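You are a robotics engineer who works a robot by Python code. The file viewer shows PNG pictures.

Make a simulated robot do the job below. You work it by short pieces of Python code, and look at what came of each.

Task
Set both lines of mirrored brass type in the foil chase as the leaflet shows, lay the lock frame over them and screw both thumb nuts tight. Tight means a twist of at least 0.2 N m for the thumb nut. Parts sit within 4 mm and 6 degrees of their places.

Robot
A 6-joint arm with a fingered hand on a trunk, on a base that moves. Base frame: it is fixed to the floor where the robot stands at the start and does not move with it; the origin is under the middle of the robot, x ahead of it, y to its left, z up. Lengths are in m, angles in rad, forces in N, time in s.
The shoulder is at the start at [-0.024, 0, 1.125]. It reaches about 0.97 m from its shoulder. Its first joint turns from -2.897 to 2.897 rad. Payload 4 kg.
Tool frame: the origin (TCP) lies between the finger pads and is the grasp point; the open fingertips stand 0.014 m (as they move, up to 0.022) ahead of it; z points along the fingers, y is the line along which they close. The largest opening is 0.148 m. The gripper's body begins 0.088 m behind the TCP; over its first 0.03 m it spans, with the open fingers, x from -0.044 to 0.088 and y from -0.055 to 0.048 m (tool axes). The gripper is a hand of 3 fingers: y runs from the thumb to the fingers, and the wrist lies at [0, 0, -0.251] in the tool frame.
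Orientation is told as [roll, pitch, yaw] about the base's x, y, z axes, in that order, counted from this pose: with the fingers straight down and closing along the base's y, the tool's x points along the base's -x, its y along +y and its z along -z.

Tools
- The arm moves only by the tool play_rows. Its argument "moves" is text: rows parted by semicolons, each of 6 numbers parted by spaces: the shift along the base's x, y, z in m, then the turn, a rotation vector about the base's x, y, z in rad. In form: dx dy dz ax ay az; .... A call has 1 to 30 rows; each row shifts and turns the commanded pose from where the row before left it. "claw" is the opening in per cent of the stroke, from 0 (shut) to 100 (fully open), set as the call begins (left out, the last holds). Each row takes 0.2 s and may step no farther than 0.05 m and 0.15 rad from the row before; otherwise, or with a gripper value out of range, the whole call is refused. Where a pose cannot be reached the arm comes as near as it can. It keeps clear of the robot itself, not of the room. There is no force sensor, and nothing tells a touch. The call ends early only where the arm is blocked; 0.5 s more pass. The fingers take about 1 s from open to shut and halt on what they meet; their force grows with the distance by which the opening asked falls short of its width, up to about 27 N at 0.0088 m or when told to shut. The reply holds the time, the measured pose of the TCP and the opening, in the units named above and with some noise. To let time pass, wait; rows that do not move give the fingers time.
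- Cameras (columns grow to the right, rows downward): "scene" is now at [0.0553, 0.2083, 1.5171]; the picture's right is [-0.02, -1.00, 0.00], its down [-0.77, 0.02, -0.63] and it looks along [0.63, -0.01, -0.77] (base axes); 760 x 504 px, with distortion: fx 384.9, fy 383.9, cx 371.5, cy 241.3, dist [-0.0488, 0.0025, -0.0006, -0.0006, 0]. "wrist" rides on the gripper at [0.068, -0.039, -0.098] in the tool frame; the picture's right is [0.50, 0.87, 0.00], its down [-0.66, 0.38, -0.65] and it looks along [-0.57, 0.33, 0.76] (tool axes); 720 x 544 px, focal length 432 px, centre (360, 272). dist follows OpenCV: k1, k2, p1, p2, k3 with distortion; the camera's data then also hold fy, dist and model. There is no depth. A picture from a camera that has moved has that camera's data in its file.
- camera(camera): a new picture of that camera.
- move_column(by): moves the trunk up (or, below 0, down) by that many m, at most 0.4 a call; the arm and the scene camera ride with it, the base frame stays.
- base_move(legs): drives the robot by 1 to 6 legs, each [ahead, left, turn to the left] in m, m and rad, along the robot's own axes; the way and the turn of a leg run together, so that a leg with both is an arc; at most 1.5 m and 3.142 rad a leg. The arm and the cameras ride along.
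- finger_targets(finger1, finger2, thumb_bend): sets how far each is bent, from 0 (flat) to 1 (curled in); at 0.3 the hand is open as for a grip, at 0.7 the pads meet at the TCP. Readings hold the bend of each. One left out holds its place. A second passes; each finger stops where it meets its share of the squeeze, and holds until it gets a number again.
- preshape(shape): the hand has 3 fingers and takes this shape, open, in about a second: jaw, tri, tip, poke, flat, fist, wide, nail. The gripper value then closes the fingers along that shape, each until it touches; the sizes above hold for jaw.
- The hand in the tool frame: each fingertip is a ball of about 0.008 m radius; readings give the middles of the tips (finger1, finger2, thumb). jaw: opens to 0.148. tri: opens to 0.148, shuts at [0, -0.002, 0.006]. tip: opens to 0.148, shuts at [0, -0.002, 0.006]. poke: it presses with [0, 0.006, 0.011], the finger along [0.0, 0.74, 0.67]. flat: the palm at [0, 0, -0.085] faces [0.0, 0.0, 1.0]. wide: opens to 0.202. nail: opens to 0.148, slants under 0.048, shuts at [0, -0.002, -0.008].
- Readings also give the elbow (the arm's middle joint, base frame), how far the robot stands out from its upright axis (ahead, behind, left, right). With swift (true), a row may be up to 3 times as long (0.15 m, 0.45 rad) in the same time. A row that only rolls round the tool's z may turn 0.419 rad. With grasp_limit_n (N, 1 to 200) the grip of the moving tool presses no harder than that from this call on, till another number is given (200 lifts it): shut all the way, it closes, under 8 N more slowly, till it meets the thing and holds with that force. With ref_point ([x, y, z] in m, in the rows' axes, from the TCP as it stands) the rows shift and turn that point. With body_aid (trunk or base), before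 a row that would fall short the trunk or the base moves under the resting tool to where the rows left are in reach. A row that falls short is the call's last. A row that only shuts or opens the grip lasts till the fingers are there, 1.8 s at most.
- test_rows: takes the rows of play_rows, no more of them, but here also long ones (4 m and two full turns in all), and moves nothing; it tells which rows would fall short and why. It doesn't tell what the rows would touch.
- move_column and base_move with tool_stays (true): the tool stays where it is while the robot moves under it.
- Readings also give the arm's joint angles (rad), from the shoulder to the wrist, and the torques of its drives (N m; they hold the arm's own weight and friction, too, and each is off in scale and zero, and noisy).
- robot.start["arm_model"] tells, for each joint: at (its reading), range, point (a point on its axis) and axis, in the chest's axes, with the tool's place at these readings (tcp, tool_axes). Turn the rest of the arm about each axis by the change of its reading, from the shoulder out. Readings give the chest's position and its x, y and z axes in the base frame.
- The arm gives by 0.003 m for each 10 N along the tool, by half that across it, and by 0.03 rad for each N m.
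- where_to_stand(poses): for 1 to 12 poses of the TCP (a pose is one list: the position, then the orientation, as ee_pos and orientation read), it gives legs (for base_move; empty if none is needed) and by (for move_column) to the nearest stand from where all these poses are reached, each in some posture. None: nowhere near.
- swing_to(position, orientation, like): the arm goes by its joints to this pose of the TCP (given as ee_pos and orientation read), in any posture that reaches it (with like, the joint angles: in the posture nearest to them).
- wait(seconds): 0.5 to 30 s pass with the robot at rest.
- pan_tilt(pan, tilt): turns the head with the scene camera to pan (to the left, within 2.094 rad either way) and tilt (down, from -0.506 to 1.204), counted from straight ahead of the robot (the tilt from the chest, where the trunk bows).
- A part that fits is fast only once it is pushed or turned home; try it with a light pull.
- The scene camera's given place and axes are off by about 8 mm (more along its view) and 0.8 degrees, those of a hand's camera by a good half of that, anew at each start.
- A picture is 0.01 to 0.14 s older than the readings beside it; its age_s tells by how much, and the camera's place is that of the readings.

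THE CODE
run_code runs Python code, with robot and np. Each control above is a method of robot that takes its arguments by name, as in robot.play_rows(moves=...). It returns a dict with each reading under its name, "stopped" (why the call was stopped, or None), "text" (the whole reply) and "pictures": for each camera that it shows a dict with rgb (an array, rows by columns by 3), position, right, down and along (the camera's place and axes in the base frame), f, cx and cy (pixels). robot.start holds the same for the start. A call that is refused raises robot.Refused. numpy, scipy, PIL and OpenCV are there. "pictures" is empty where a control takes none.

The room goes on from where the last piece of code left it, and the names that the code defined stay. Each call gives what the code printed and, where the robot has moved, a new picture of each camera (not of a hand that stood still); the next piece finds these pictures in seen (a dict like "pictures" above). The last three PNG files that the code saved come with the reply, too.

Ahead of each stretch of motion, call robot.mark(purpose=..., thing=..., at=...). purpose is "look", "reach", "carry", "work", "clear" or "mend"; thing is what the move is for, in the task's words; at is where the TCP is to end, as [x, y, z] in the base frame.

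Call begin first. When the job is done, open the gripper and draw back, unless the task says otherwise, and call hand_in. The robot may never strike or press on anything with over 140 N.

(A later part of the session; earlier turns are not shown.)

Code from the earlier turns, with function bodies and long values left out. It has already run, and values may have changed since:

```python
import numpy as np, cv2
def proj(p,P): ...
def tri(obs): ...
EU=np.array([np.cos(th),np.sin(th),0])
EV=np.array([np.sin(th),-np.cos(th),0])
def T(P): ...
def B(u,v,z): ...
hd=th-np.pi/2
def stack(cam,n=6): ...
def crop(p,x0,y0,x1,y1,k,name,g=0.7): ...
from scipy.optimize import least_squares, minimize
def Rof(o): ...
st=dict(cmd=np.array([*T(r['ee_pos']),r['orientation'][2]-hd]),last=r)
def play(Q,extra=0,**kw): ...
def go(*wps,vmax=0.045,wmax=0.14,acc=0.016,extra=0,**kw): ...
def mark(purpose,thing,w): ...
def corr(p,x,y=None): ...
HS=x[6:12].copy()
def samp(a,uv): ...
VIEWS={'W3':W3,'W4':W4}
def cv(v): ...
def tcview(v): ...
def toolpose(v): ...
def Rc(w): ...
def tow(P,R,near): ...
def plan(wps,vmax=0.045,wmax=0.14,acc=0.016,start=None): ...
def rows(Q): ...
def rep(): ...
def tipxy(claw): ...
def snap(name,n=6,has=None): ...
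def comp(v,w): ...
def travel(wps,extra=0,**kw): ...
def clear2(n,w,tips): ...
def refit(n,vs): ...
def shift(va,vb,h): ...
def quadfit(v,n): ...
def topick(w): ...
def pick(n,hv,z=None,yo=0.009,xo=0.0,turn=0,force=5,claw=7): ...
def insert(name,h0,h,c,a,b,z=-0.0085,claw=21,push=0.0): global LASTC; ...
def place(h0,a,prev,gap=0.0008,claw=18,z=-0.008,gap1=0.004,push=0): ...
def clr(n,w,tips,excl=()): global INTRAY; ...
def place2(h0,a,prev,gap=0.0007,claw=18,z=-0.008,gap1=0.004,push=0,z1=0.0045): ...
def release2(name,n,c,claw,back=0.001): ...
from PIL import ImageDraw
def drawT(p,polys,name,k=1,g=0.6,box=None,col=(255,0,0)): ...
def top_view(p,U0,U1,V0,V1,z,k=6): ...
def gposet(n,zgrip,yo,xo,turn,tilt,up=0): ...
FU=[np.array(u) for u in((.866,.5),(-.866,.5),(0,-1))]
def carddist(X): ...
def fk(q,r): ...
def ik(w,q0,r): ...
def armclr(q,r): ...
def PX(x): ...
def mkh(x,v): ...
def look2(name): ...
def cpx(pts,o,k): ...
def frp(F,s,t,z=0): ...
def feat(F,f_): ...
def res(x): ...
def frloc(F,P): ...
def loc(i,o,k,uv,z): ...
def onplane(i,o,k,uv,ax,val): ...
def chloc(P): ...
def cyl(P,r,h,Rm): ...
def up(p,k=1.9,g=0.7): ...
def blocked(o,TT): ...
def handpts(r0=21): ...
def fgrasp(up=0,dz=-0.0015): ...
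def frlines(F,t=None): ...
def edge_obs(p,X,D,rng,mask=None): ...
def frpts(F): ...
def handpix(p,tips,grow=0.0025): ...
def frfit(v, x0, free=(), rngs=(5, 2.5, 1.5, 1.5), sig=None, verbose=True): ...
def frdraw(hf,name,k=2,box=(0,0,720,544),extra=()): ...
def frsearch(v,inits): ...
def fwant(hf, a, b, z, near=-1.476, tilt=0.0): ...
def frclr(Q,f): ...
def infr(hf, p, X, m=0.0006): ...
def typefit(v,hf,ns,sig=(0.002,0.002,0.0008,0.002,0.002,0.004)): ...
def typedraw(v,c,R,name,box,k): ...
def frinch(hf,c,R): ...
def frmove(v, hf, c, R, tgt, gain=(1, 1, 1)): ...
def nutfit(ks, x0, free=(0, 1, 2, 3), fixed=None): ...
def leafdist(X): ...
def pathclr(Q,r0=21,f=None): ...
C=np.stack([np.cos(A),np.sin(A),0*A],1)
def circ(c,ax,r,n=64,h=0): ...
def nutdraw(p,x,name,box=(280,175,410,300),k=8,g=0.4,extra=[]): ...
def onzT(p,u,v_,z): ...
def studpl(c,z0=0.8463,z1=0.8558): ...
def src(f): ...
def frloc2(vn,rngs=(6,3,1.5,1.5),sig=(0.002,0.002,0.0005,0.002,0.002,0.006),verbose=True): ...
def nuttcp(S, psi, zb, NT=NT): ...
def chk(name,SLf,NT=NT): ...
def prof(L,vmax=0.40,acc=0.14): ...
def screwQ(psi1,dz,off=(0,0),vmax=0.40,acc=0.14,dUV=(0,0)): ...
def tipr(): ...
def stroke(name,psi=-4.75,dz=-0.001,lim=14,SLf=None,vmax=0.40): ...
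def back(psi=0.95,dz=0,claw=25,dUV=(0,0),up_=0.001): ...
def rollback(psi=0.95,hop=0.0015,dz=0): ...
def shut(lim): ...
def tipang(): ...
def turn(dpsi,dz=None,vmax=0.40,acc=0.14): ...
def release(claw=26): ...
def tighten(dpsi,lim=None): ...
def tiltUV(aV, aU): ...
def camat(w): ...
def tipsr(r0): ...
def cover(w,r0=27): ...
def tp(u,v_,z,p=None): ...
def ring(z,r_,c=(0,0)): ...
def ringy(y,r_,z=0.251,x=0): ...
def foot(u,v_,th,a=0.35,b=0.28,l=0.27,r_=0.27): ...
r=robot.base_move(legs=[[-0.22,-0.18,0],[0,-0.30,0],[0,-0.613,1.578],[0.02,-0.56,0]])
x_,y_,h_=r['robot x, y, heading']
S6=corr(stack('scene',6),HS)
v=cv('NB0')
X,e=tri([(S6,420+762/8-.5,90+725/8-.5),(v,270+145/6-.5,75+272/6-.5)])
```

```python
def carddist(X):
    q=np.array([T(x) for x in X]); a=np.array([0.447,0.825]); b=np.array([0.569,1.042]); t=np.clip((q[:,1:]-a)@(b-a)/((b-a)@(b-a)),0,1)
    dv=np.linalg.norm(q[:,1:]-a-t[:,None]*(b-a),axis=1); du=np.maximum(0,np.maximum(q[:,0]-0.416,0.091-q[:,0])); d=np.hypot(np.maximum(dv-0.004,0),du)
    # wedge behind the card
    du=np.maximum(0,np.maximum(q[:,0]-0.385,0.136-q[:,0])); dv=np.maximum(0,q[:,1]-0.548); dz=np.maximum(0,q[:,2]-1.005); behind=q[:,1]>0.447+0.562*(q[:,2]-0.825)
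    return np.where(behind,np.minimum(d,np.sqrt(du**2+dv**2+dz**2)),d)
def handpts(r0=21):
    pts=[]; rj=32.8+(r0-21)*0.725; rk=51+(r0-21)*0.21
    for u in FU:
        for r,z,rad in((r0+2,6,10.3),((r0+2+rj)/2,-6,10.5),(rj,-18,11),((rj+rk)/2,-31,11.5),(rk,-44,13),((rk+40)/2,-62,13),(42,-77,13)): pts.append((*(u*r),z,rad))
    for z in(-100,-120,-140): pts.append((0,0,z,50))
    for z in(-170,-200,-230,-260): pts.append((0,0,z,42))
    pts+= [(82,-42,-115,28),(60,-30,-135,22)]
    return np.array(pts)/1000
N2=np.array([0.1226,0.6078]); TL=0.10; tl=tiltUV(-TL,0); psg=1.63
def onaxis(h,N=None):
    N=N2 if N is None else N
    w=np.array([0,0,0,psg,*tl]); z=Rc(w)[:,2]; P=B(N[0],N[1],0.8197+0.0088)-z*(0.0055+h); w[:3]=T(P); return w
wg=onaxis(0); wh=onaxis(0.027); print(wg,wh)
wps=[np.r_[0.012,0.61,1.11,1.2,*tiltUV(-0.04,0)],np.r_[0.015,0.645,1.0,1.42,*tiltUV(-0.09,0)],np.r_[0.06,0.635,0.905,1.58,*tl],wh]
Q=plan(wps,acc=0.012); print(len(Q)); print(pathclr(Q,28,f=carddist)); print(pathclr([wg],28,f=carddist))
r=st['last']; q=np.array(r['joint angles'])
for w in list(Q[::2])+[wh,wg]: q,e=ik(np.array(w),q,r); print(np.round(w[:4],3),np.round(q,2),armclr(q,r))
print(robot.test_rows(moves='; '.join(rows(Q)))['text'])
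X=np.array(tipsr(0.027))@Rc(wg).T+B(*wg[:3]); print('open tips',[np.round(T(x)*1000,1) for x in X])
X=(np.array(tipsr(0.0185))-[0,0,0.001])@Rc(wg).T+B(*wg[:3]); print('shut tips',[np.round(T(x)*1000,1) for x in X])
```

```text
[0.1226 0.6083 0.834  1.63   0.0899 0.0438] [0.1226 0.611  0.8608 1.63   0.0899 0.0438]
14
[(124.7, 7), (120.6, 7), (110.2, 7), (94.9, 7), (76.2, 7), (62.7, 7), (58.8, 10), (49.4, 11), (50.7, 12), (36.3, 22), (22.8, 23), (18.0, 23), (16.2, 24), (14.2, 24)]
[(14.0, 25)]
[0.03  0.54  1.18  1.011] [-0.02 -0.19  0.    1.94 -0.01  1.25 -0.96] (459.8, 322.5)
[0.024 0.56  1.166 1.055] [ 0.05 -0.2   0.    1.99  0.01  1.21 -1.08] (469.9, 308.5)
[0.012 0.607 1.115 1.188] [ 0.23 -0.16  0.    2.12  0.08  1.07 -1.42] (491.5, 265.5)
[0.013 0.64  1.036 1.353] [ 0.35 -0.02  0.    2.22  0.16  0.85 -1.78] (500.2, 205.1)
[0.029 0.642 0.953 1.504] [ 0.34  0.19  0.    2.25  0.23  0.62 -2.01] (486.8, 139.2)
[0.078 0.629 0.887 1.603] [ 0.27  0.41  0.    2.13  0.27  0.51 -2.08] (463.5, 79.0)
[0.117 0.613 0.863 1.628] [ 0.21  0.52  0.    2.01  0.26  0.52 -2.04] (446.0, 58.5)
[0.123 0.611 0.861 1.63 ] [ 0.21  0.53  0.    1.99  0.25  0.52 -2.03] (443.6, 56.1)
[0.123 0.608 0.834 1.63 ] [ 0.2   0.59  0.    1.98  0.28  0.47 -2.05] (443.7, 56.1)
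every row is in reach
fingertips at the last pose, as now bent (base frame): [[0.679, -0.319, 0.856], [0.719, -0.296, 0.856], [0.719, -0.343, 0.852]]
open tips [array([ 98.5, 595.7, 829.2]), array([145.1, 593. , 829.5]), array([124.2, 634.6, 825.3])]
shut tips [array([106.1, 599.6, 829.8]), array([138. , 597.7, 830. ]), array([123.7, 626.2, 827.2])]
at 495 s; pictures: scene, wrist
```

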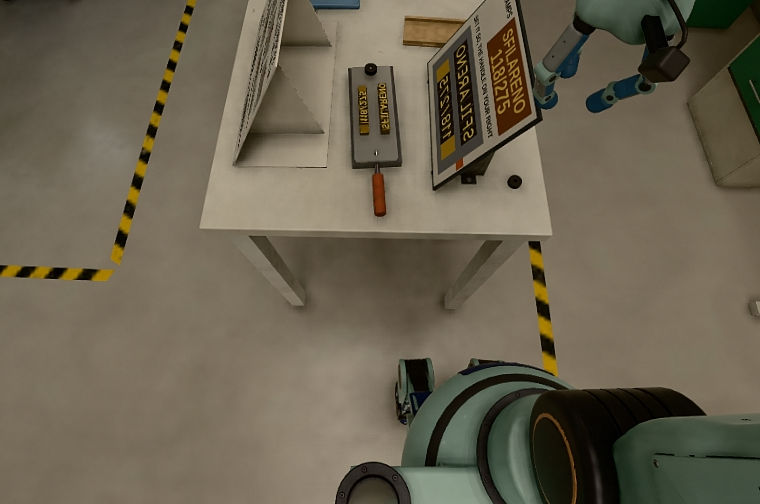

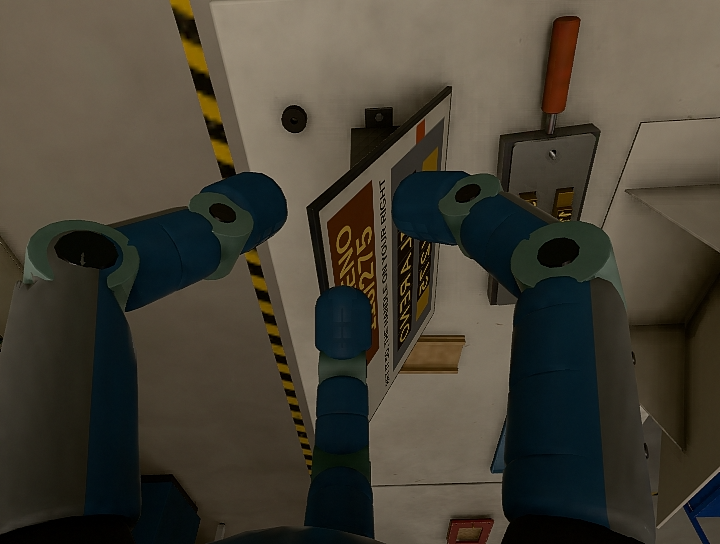

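```python
wh2=onaxis(0.032)+[-0.006,0.006,0,0,0,0]
wps=[np.r_[0.012,0.61,1.11,1.2,*tiltUV(-0.04,0)],np.r_[0.015,0.645,1.0,1.42,*tiltUV(-0.09,0)],np.r_[0.058,0.638,0.908,1.58,*tl],wh2]
mark('reach','second thumb nut',wg)
travel(wps)
p=snap('NB1',has=[]); v=cv('NB1'); S7=corr(stack('scene',6),HS)
x=nutfit(['NB1'],[*N2,0.01325,0.0098],free=(0,1))
t0,R0_=toolpose('NB1'); print(T(t0), R0_.T@(B(x[0],x[1],0.8197)-t0))
crop(S7,470,20,650,220,6,'a.png',0.55)
P=B(x[0],x[1],0.8197); drawT(v,[P+C*x[2],P+C*x[2]+[0,0,x[3]],P+C*0.0038+[0,0,x[3]]],'b.png',k=5,g=0.45,box=(240,120,440,300))
```

```text
rows 13 wmax 0.14
t 497.9 at [0.1154 0.6157 0.8655 1.6259] err mm [-1.2 -1.9 -0.3] mrad [-4. -0.  3.] w 0.0376 q7 -2.047 tips [[22.9, 14.0, 6.5], [-22.6, 14.2, 6.7], [0.4, -26.6, 5.4]]
nut [122.4 605.3  13.2   9.8] n 50 mad 0.14
[0.1154 0.6157 0.8655] [-0.0075  0.0053  0.0466]
at 498 s; pictures: scene, wrist, a.png, b.png
```

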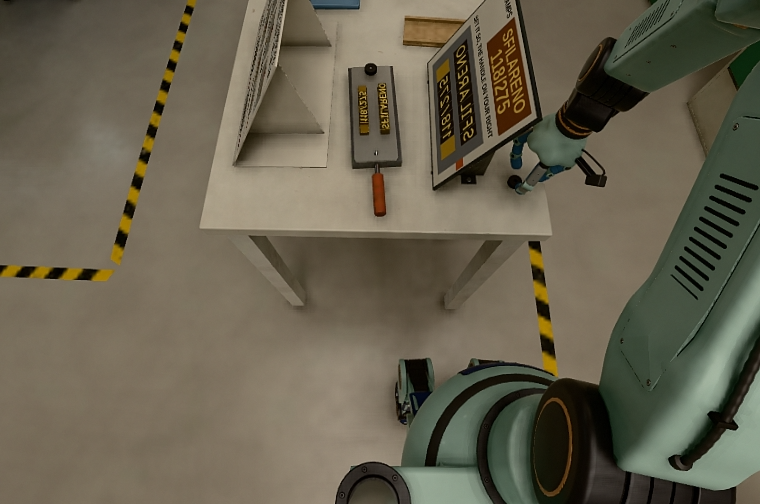

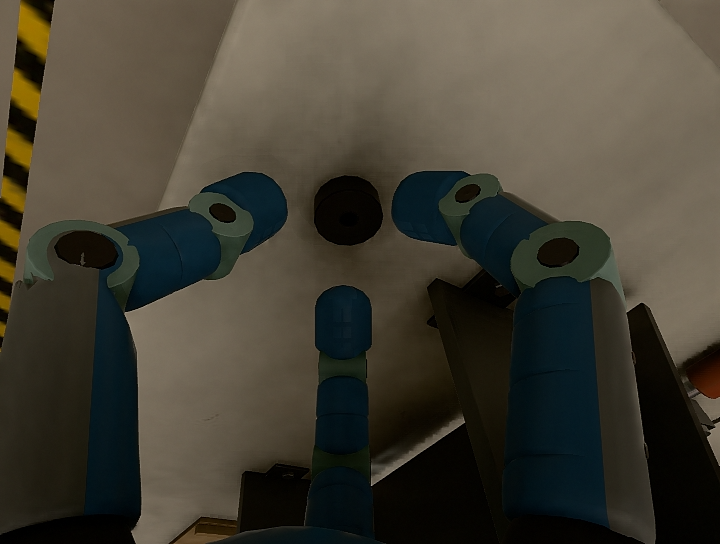

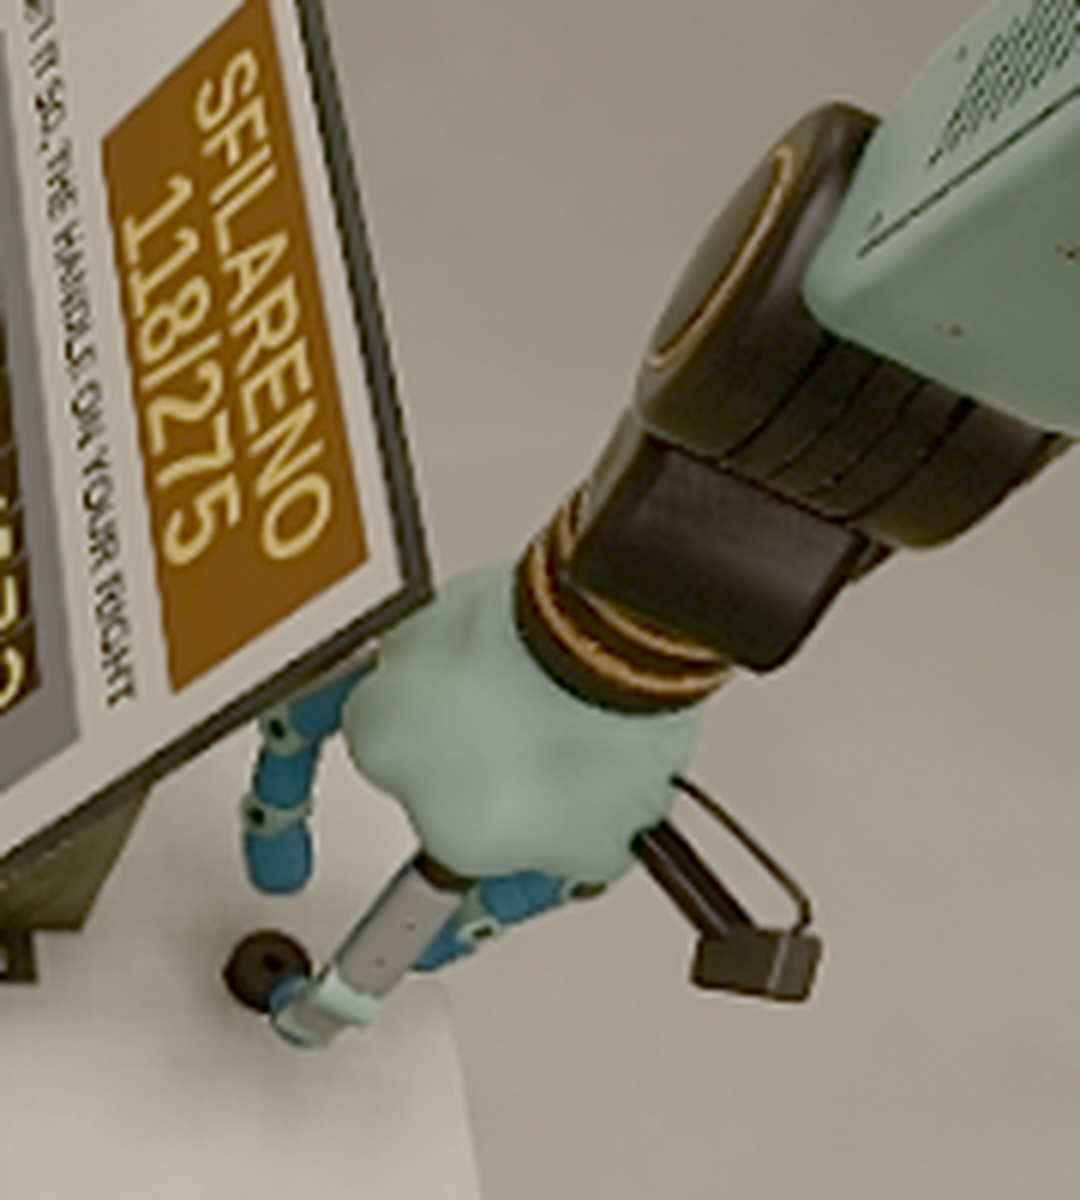

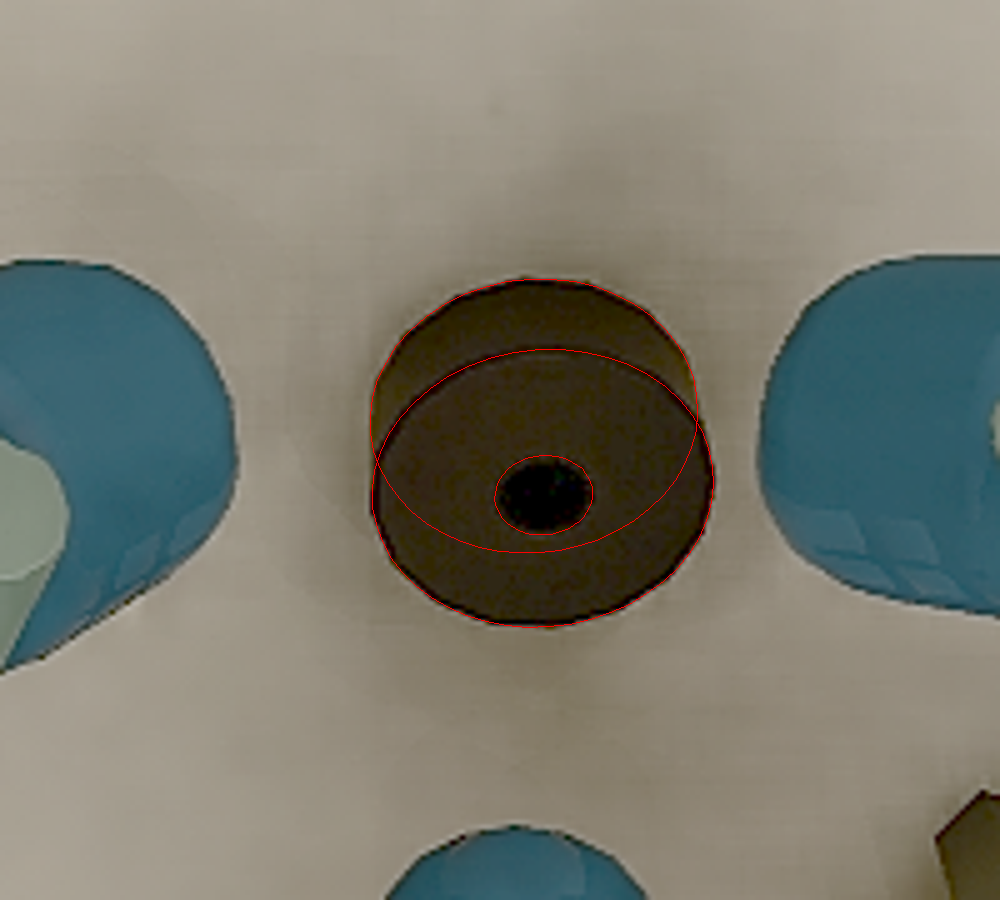

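```python
N2=x[:2].copy()
wg=comp('NB1',onaxis(-0.0003)); wm=comp('NB1',onaxis(0.014)); print(wg)
mark('reach','second thumb nut',wg)
go(wm,wg,acc=0.006,extra=1,claw=22)
p=snap('NB2',has=[]); v=cv('NB2')
t0,R0_=toolpose('NB2'); print(T(t0), R0_.T@(B(N2[0],N2[1],0.8197+0.0088)-t0),st['last']['joint torques'])
P=B(N2[0],N2[1],0.8197); drawT(v,[P+C*x[2],P+C*x[2]+[0,0,x[3]],P+C*0.0038+[0,0,x[3]]],'b.png',k=5,g=0.45,box=(240,150,440,330))
S7=corr(stack('scene',6),HS); crop(S7,470,20,650,220,6,'a.png',0.55)
```

```text
[0.1236 0.6077 0.834  1.6341 0.09   0.0424]
t 499.6 at [0.1217 0.6077 0.8367 1.6241] err mm [-1.9  0.   2.7] mrad [-10.  -1.  -0.] w 0.0325 q7 -2.035 tips [[21.1, 11.7, 5.6], [-20.5, 11.5, 5.5], [-0.5, -23.6, 4.5]]
[0.1217 0.6077 0.8367] [-0.0008  0.0015  0.0084] [0.12, -16.32, 0.45, -3.91, -0.07, -0.06, 0.13]
at 500 s; pictures: scene, wrist, b.png, a.png
```

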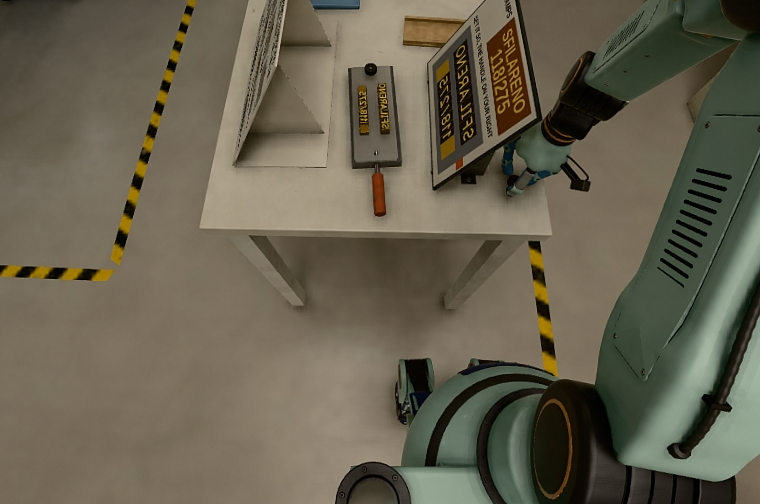

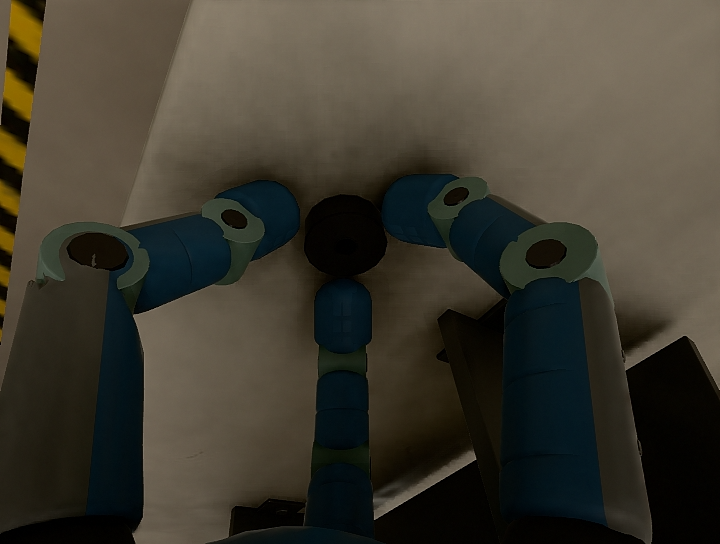

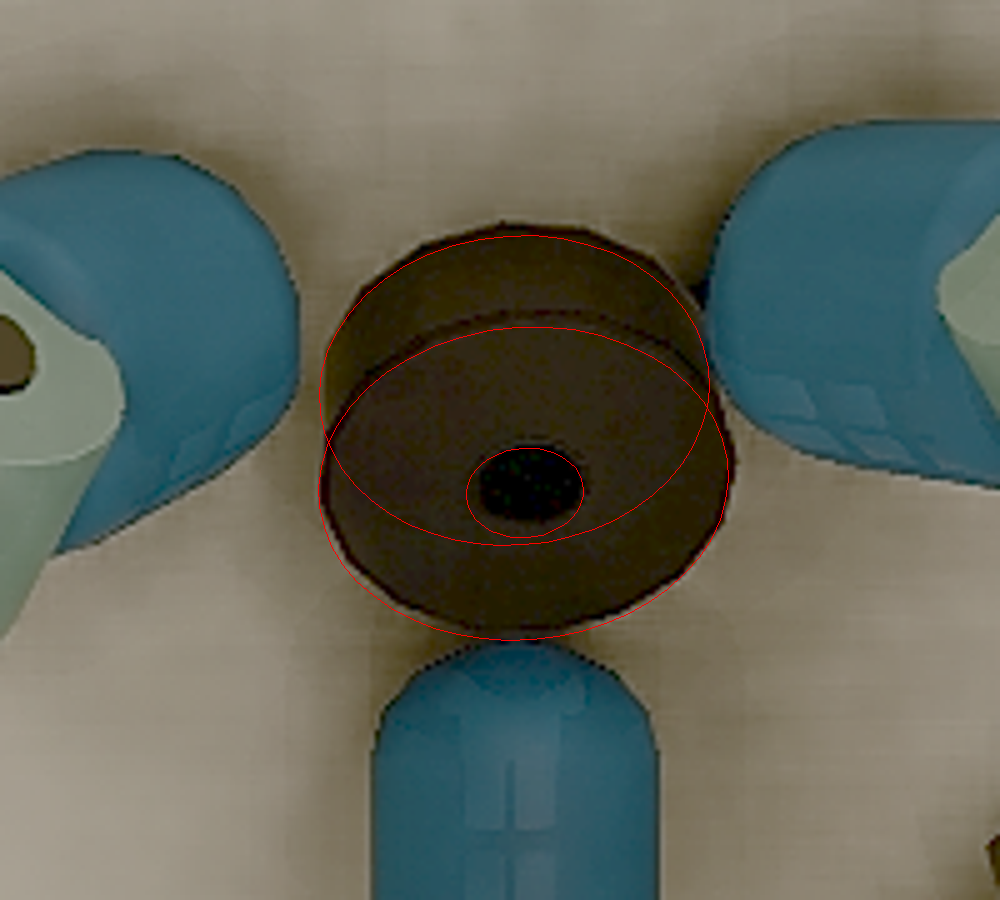

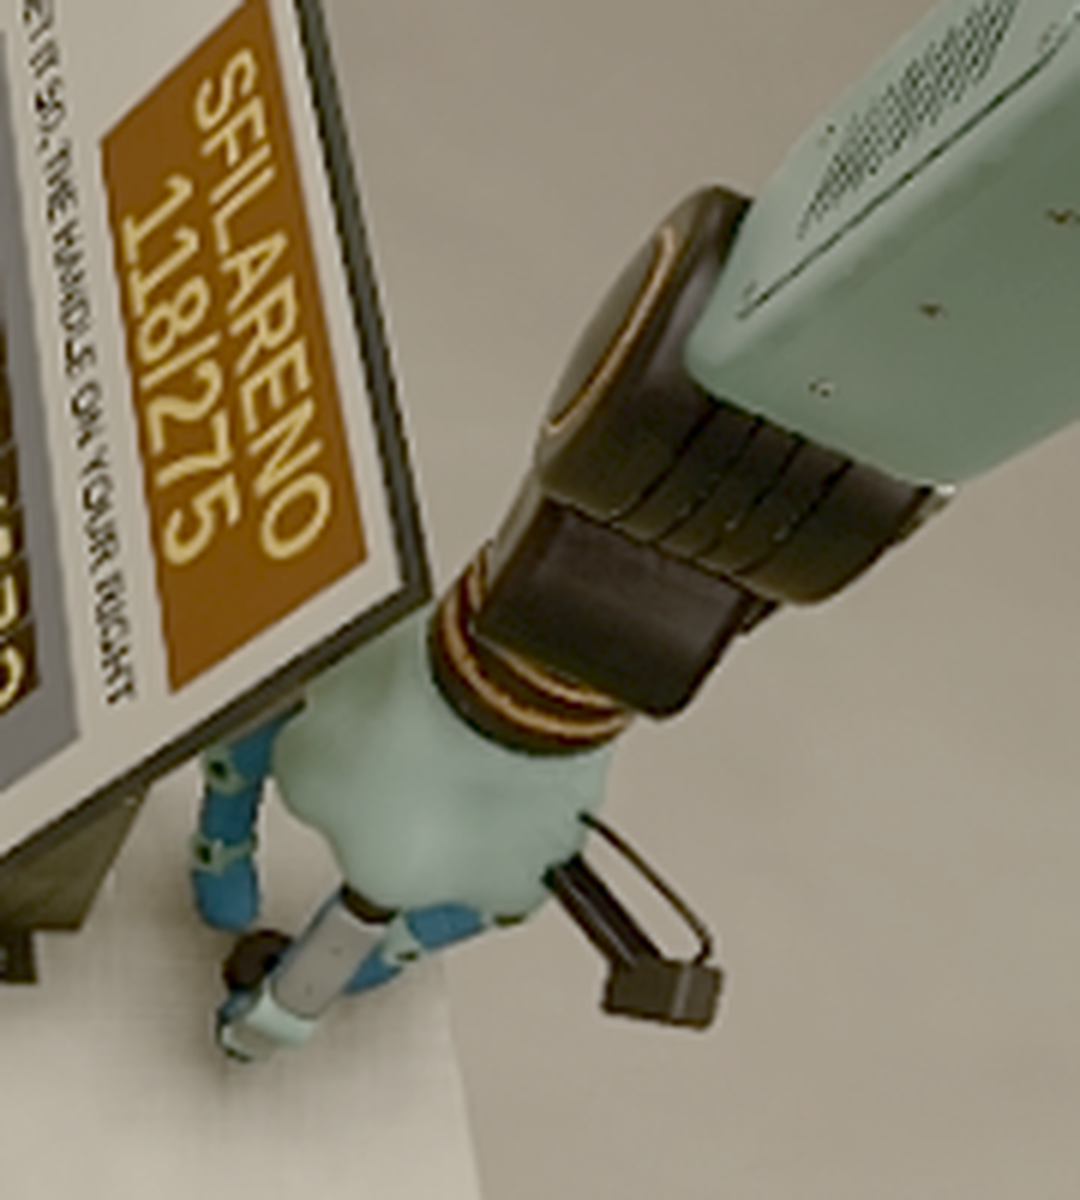

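```python
def nuttool(vn,x0,sig,R=0.0133,Hh=0.0098,verbose=True,name=None):
    # nut in the tool frame: top centre x[:3], axis slope x[3:5]; silhouette + the near top edge + hole
    p=tcview(vn); mk=handpix(p,VIEWS[vn]['read']['fingertips'],grow=0.0005); x=np.array(x0,float); n=96
    def pts(x):
        ax=[x[3],x[4],1]; a,D=circ(x[:3],ax,R,n); b,_=circ(x[:3],ax,R,n,h=Hh); return np.vstack([a,b]),np.vstack([D,D])
    for rng in(5,2.5,1.5):
        X,D=pts(x); uv=proj(p,X); hull=cv2.convexHull(uv.astype(np.float32),returnPoints=False)[:,0]
        ok,N,TG=edge_obs(p,X[hull],D[hull],rng); out=np.sign(((uv[hull]-uv.mean(0))*N).sum(1))[:,None]*N; im=p['rgb'].astype(np.float32)
        c=samp(im,(TG+out*2.5)[:,None])[:,0]; ci=samp(im,(TG-out*2.5)[:,None])[:,0]; ok&=(c[:,0]>=c[:,2])&(c[:,0]>1.6*ci[:,0])&(ci[:,0]>=ci[:,2]-3)
        def res(y):
            e=((proj(p,pts(y)[0][hull[ok]])-TG[ok])*N[ok]).sum(1)/0.4; return np.r_[np.sign(e)*np.sqrt(2*np.log1p(e*e/2))*0.7,(y-x0)/np.array(sig)]
        so=least_squares(res,x,x_scale=[1e-3]*3+[0.05]*2); x=so.x
    sd=np.sqrt(np.diag(np.linalg.inv(so.jac.T@so.jac)))
    if verbose: print(vn,'nut top',np.round(x[:3]*1000,2),'slope',np.round(x[3:],3),'sd',np.round(sd*1000,1),'n',ok.sum())
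    if name:
        im=nutdraw(p,x,None); dr=ImageDraw.Draw(im)
        for u in (TG[ok]+0.5-[280,175])*8: dr.ellipse([u[0]-2,u[1]-2,u[0]+2,u[1]+2],fill=(0,255,0))
        im.save(name)
    return x
def upin(vn): t0,R0_=toolpose(vn); a=R0_.T@[0,0,-1.]; return a[:2]/a[2]
for vn,x0 in(('NA2',[0,-0.001,0.0049]),('SA7',[0.0002,0.0003,0.0036]),('SA12',[0,0.0003,0.0049]),('SA15',[0,0,0.0055]),('NB2',[-0.0005,0.001,0.007])):
    xx=nuttool(vn,np.r_[x0,upin(vn)],[0.003,0.003,0.003,0.002,0.002],name='a.png')
print(upin('NB2'))
```

```text
NA2 nut top [ 0.37 -0.07  5.56] slope [-0.003 -0.   ] sd [0.1 0.1 0.2 2.  2. ] n 93
SA7 nut top [ 0.5  -0.01  2.97] slope [-0.004 -0.002] sd [0.1 0.1 0.2 2.  2. ] n 91
SA12 nut top [0.57 0.2  4.45] slope [-0.    -0.005] sd [0.1 0.1 0.2 2.  2. ] n 98
SA15 nut top [0.35 0.04 5.3 ] slope [ 0.001 -0.001] sd [0.1 0.1 0.2 2.  2. ] n 98
NB2 nut top [0.24 1.42 7.17] slope [ 0.006 -0.098] sd [0.1 0.1 0.2 2.  2. ] n 83
[ 0.006  -0.0983]
at 500 s; pictures: a.png
```

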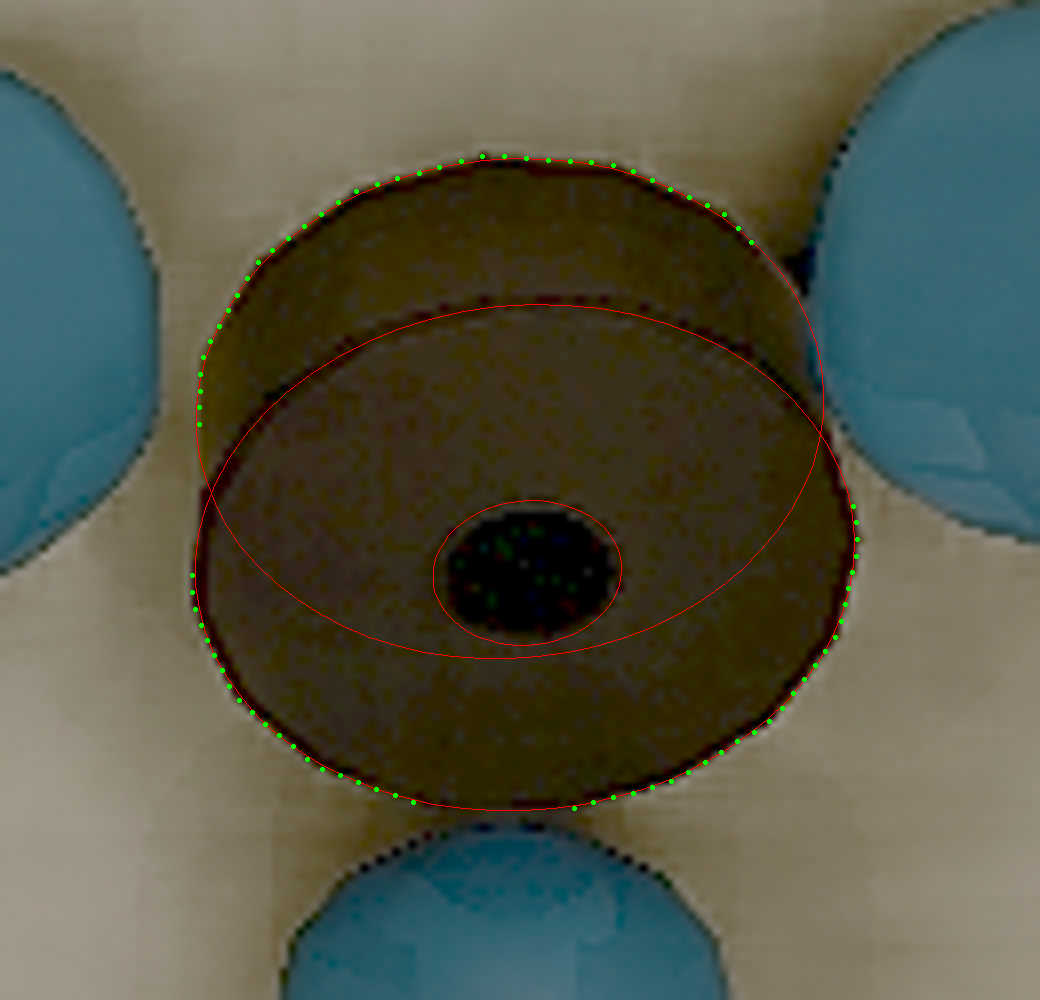

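```python
w0=st['cmd'].copy(); w1=w0+[0.0002,-0.0006,-0.0016,0,0,0]; w2=w0+[0.0003,-0.0011,-0.003,0,0,0]
play(np.array([w0,w1,w2])); rep(); print(st['last']['joint torques'])
p=snap('NB3',has=[]); xx=nuttool('NB3',np.r_[0,0.0005,0.005,upin('NB3')],[0.003,0.003,0.003,0.002,0.002],name='a.png')
if xx[2]<0.0056:
    r=robot.play_rows(moves='0 0 0 0 0 0; 0 0 0 0 0 0; 0 0 0 0 0 0',claw=0,grasp_limit_n=12); st['last']=r; rep(); print(r['joint torques'])
    p=snap('NB4',has=[]); xx=nuttool('NB4',xx,[0.003,0.003,0.001,0.05,0.05],name='b.png')
```

```text
t 500.5 at [0.122  0.6068 0.8366 1.6261] err mm [-1.9  0.3  5.6] mrad [-8. -6. -4.] w 0.0328 q7 -2.021 tips [[21.1, 11.7, 5.6], [-20.5, 11.5, 5.5], [-0.5, -23.6, 4.5]]
[-0.9, -13.16, 0.16, -2.69, 0.07, -0.1, 0.09]
NB3 nut top [0.18 0.72 7.18] slope [ 0.007 -0.092] sd [0.1 0.1 0.2 2.  2. ] n 87
at 500 s; pictures: scene, wrist, a.png
```

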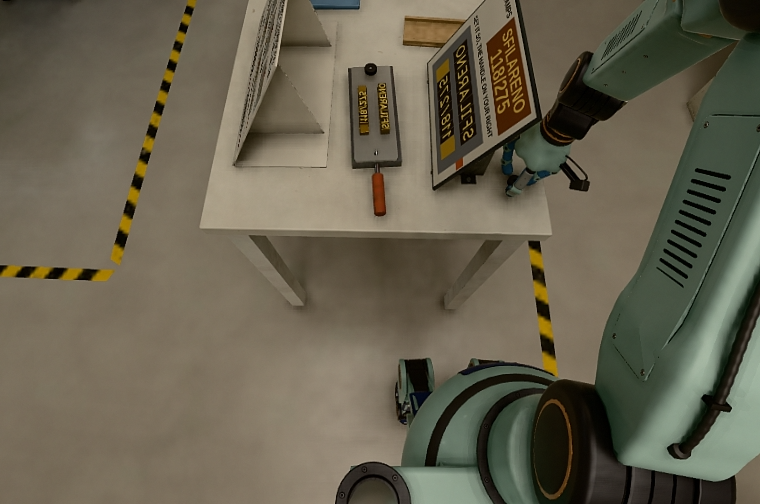

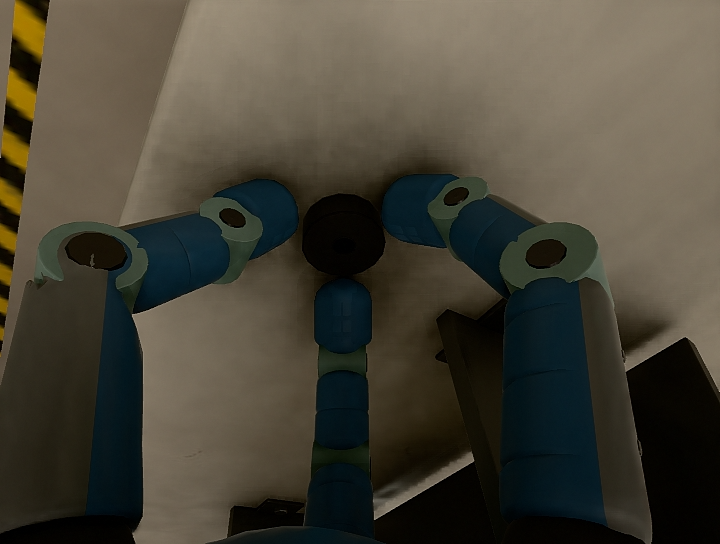

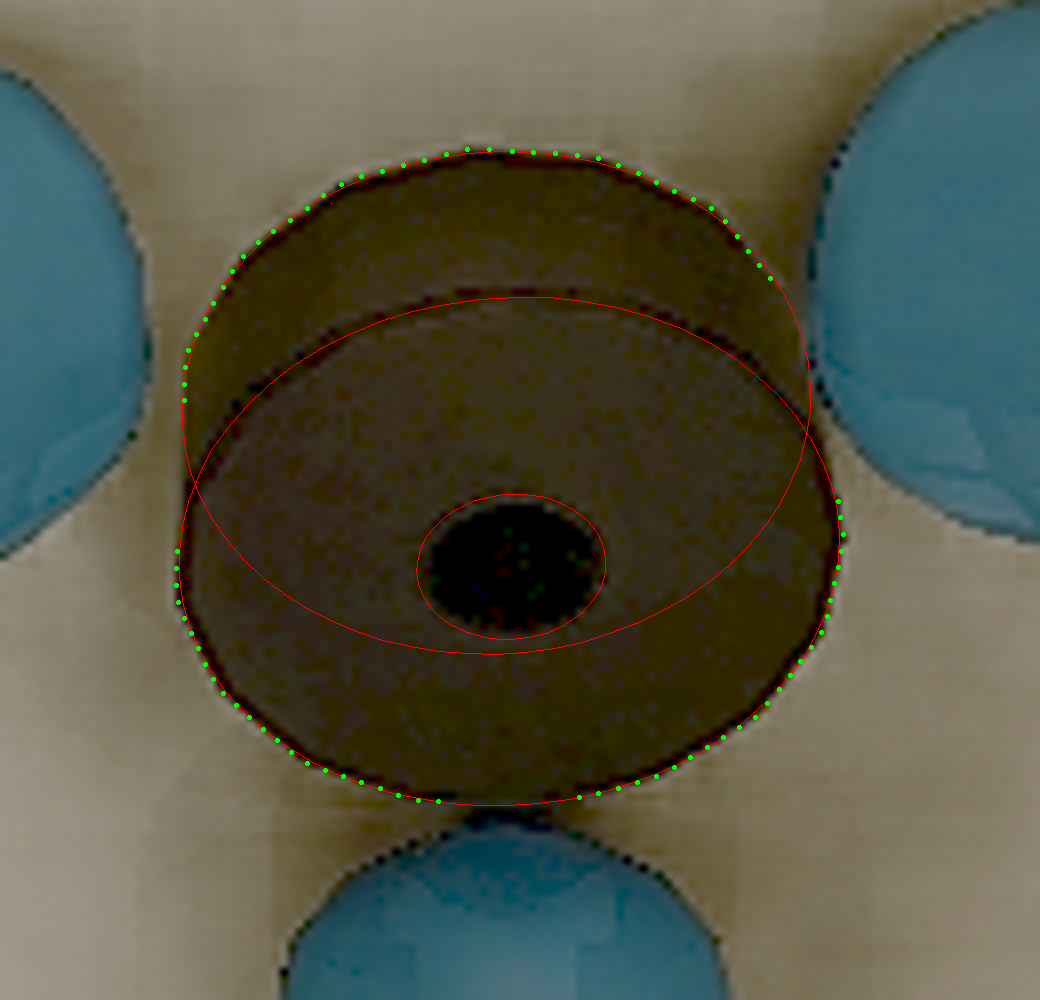

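```python
w0=st['cmd'].copy()
def wv(dV,z,t): return np.r_[w0[0],w0[1]+dV,z,w0[3],*tiltUV(-t,0)]
Q=np.array([w0,wv(0,0.8345,0.10),wv(0,0.8366,0.10),wv(0.0005,0.8368,0.098),wv(0.003,0.8365,0.087),wv(0.0075,0.8360,0.066),wv(0.013,0.8353,0.042),wv(0.018,0.8347,0.018),wv(0.0212,0.8342,0.004),wv(0.022,0.8340,0.0)])
print(pathclr(Q,21,f=carddist))
mark('reach','second thumb nut',Q[-1])
play(Q,extra=1,claw=17); rep(); print(st['last']['joint torques'])
p=snap('NB4',has=[]); xx=nuttool('NB4',np.r_[0,0.0015,0.0055,upin('NB4')],[0.003,0.003,0.003,0.002,0.002],name='a.png')
```

```text
[(12.7, 25), (12.2, 25), (11.9, 25), (12.0, 25), (12.3, 25), (12.6, 25), (13.4, 25), (13.6, 25), (14.1, 25), (14.1, 25)]
t 503.0 at [0.1225 0.6272 0.8388 1.6358] err mm [-1.5 -1.4  4.8] mrad [2. 4. 5.] w 0.0277 q7 -1.857 tips [[12.7, 7.6, 3.7], [-13.7, 9.1, 2.7], [0.0, -17.9, 4.5]]
[2.07, -13.71, 0.39, -3.55, -0.54, -0.05, 0.13]
NB4 nut top [-1.82 -0.57  8.72] slope [-0.002 -0.006] sd [0.2 0.1 0.3 2.  2. ] n 42
at 503 s; pictures: scene, wrist, a.png
```

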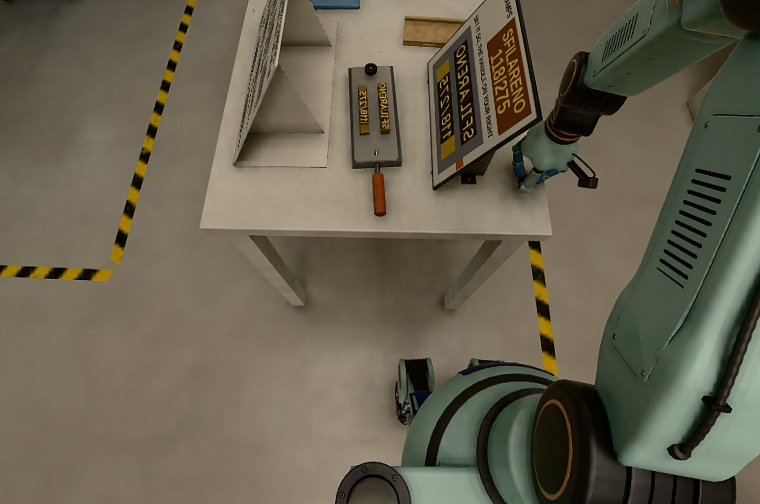

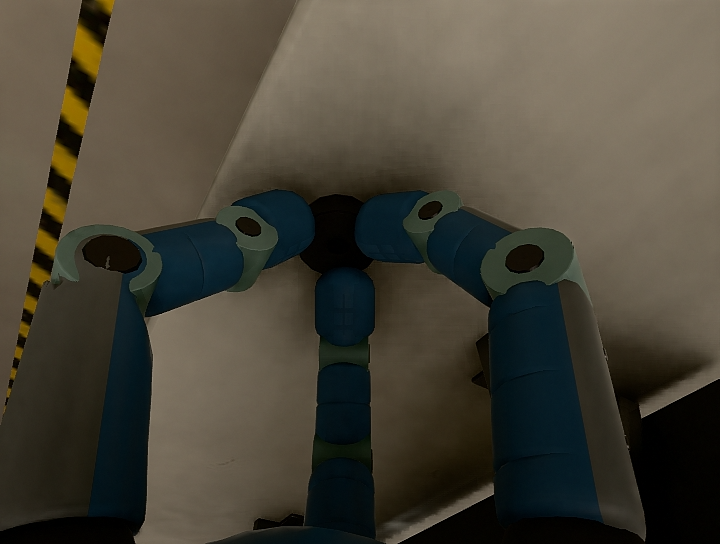

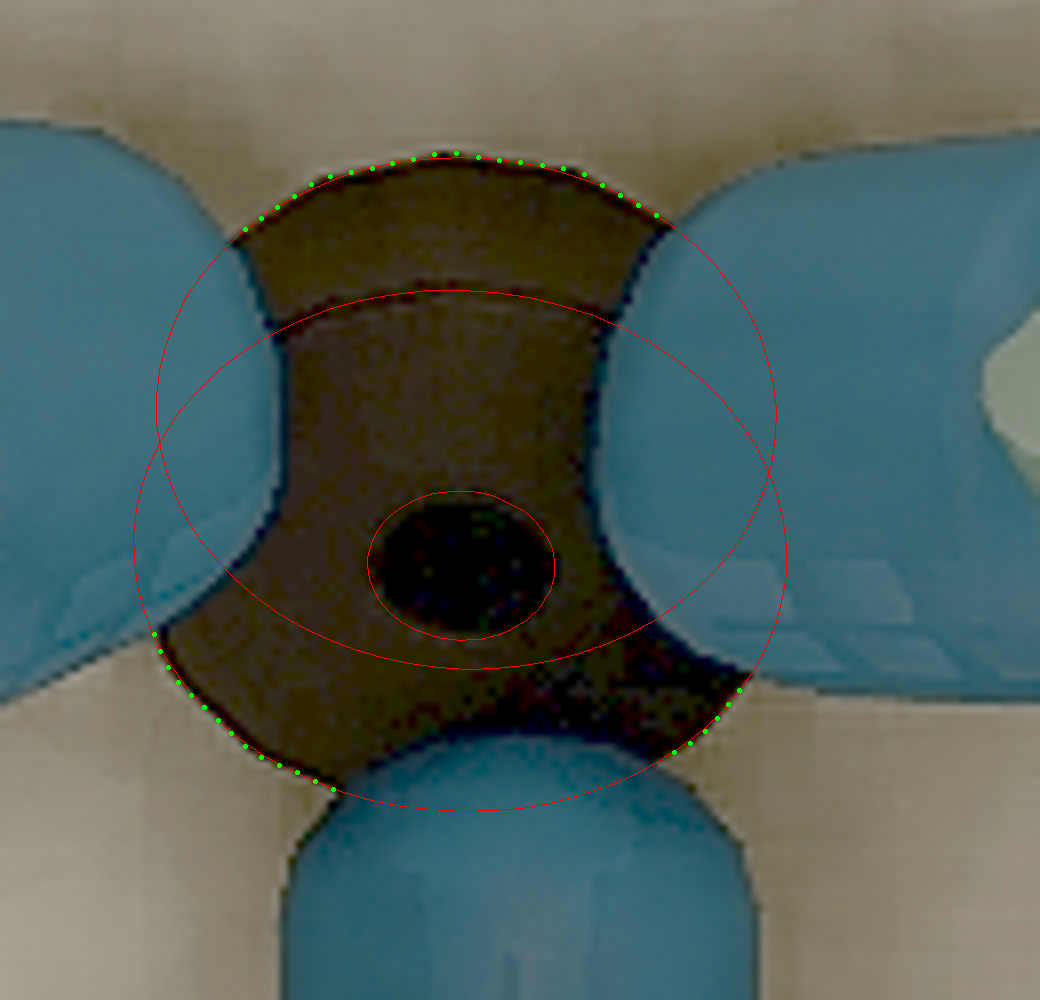

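```python
w0=st['cmd'].copy(); t0,R0_=toolpose('NB4'); dn=R0_@np.array([xx[0]-0.0004,xx[1]-0.0003,0]); print(dn@EU,dn@EV)
mark('mend','second thumb nut',w0)
w1=w0+[0,0,0.004,0,0,0]
play(np.array([w0,w0+[0,0,0.002,0,0,0],w1]),extra=2,claw=26); rep()
if tipr().min()<24: release(26)
p=snap('NB5',has=[]); xx=nuttool('NB5',np.r_[xx[:3],upin('NB5')],[0.003,0.003,0.003,0.002,0.002],name='a.png'); print(st['last']['joint torques'])
```

```text
0.0022691510984298845 0.0007191127268932996
t 504.0 at [0.1231 0.628  0.8371 1.6338] err mm [-0.8 -0.5 -0.9] mrad [-0.  1.  6.] w 0.0389 q7 -1.85 tips [[24.6, 13.7, 6.7], [-24.4, 14.9, 6.2], [-0.1, -26.6, 5.5]]
NB5 nut top [-2.21  0.38  8.08] slope [-0.005 -0.004] sd [0.1 0.1 0.2 2.  2. ] n 98
[0.82, -18.98, 0.45, -5.08, -0.28, 0.13, 0.15]
at 504 s; pictures: scene, wrist, a.png
```

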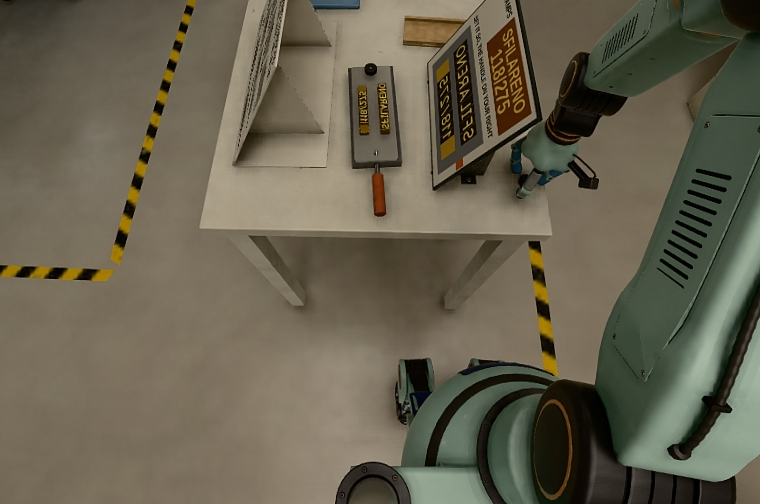

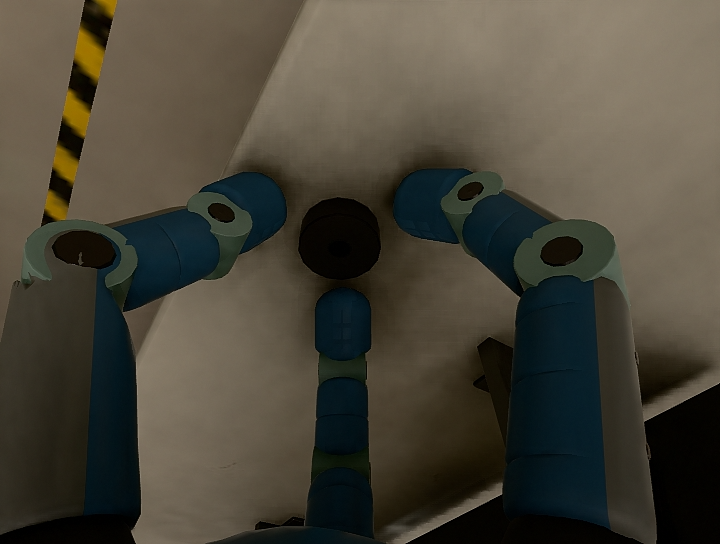

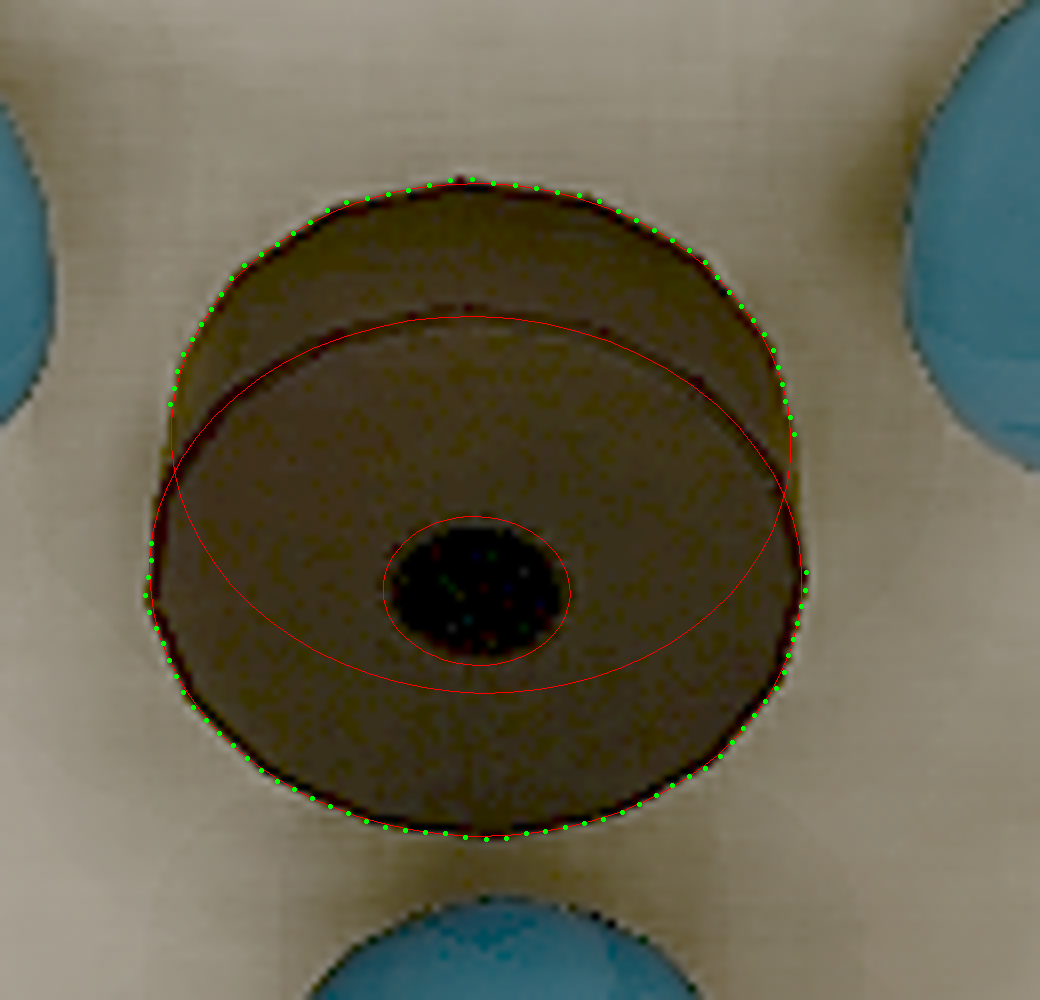

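```python
w0=st['cmd'].copy(); t0,R0_=toolpose('NB5'); dn=R0_@np.array([xx[0]-0.0004,xx[1]-0.0001,0]); dU,dV=dn@EU,dn@EV
Q=np.array([w0,w0+[dU*.6,dV*.6,-0.0012,0,0,0],w0+[dU,dV,-0.0027,0,0,0],w0+[dU,dV,-0.0038,0,0,0]])
mark('reach','second thumb nut',Q[-1])
play(Q); rep(); print(st['last']['joint torques'])
p=snap('NB6',has=[]); xx=nuttool('NB6',np.r_[0.0004,0.0001,0.0055,upin('NB6')],[0.003,0.003,0.003,0.002,0.002],name='a.png')
if xx[2]<0.0061 and np.hypot(*xx[:2])<0.002:
    r=robot.play_rows(moves='0 0 0 0 0 0; 0 0 0 0 0 0; 0 0 0 0 0 0; 0 0 0 0 0 0',claw=0,grasp_limit_n=12); st['last']=r; rep(); print(r['joint torques'])
    p=snap('NB7',has=[]); xx=nuttool('NB7',xx,[0.003,0.003,0.001,0.01,0.01],name='b.png')
```

```text
t 504.9 at [0.1259 0.6263 0.8347 1.6338] err mm [-0.6 -1.8  0.5] mrad [-0.  2.  5.] w 0.0385 q7 -1.847 tips [[23.5, 12.8, 6.5], [-22.4, 14.2, 6.6], [-0.1, -26.6, 5.5]]
[1.36, -18.46, 0.37, -4.94, -0.1, 0.06, 0.03]
NB6 nut top [ 0.91 -0.52  5.68] slope [-0.003 -0.004] sd [0.1 0.1 0.2 2.  2. ] n 98
t 506.1 at [0.1255 0.6265 0.8349 1.6338] err mm [-1.  -1.6  0.7] mrad [-0.  2.  5.] w 0.0231 q7 -1.847 tips [[16.2, 9.4, 5.6], [-15.3, 8.6, 5.4], [0.0, -17.2, 5.3]]
[1.08, -17.77, 0.37, -4.95, -0.24, 0.15, 0.17]
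NB7 nut top [-0.58  1.    4.83] slope [-0.003 -0.003] sd [0.2 0.1 0.2 9.3 8.9] n 51
at 506 s; pictures: scene, wrist, a.png, b.png
```

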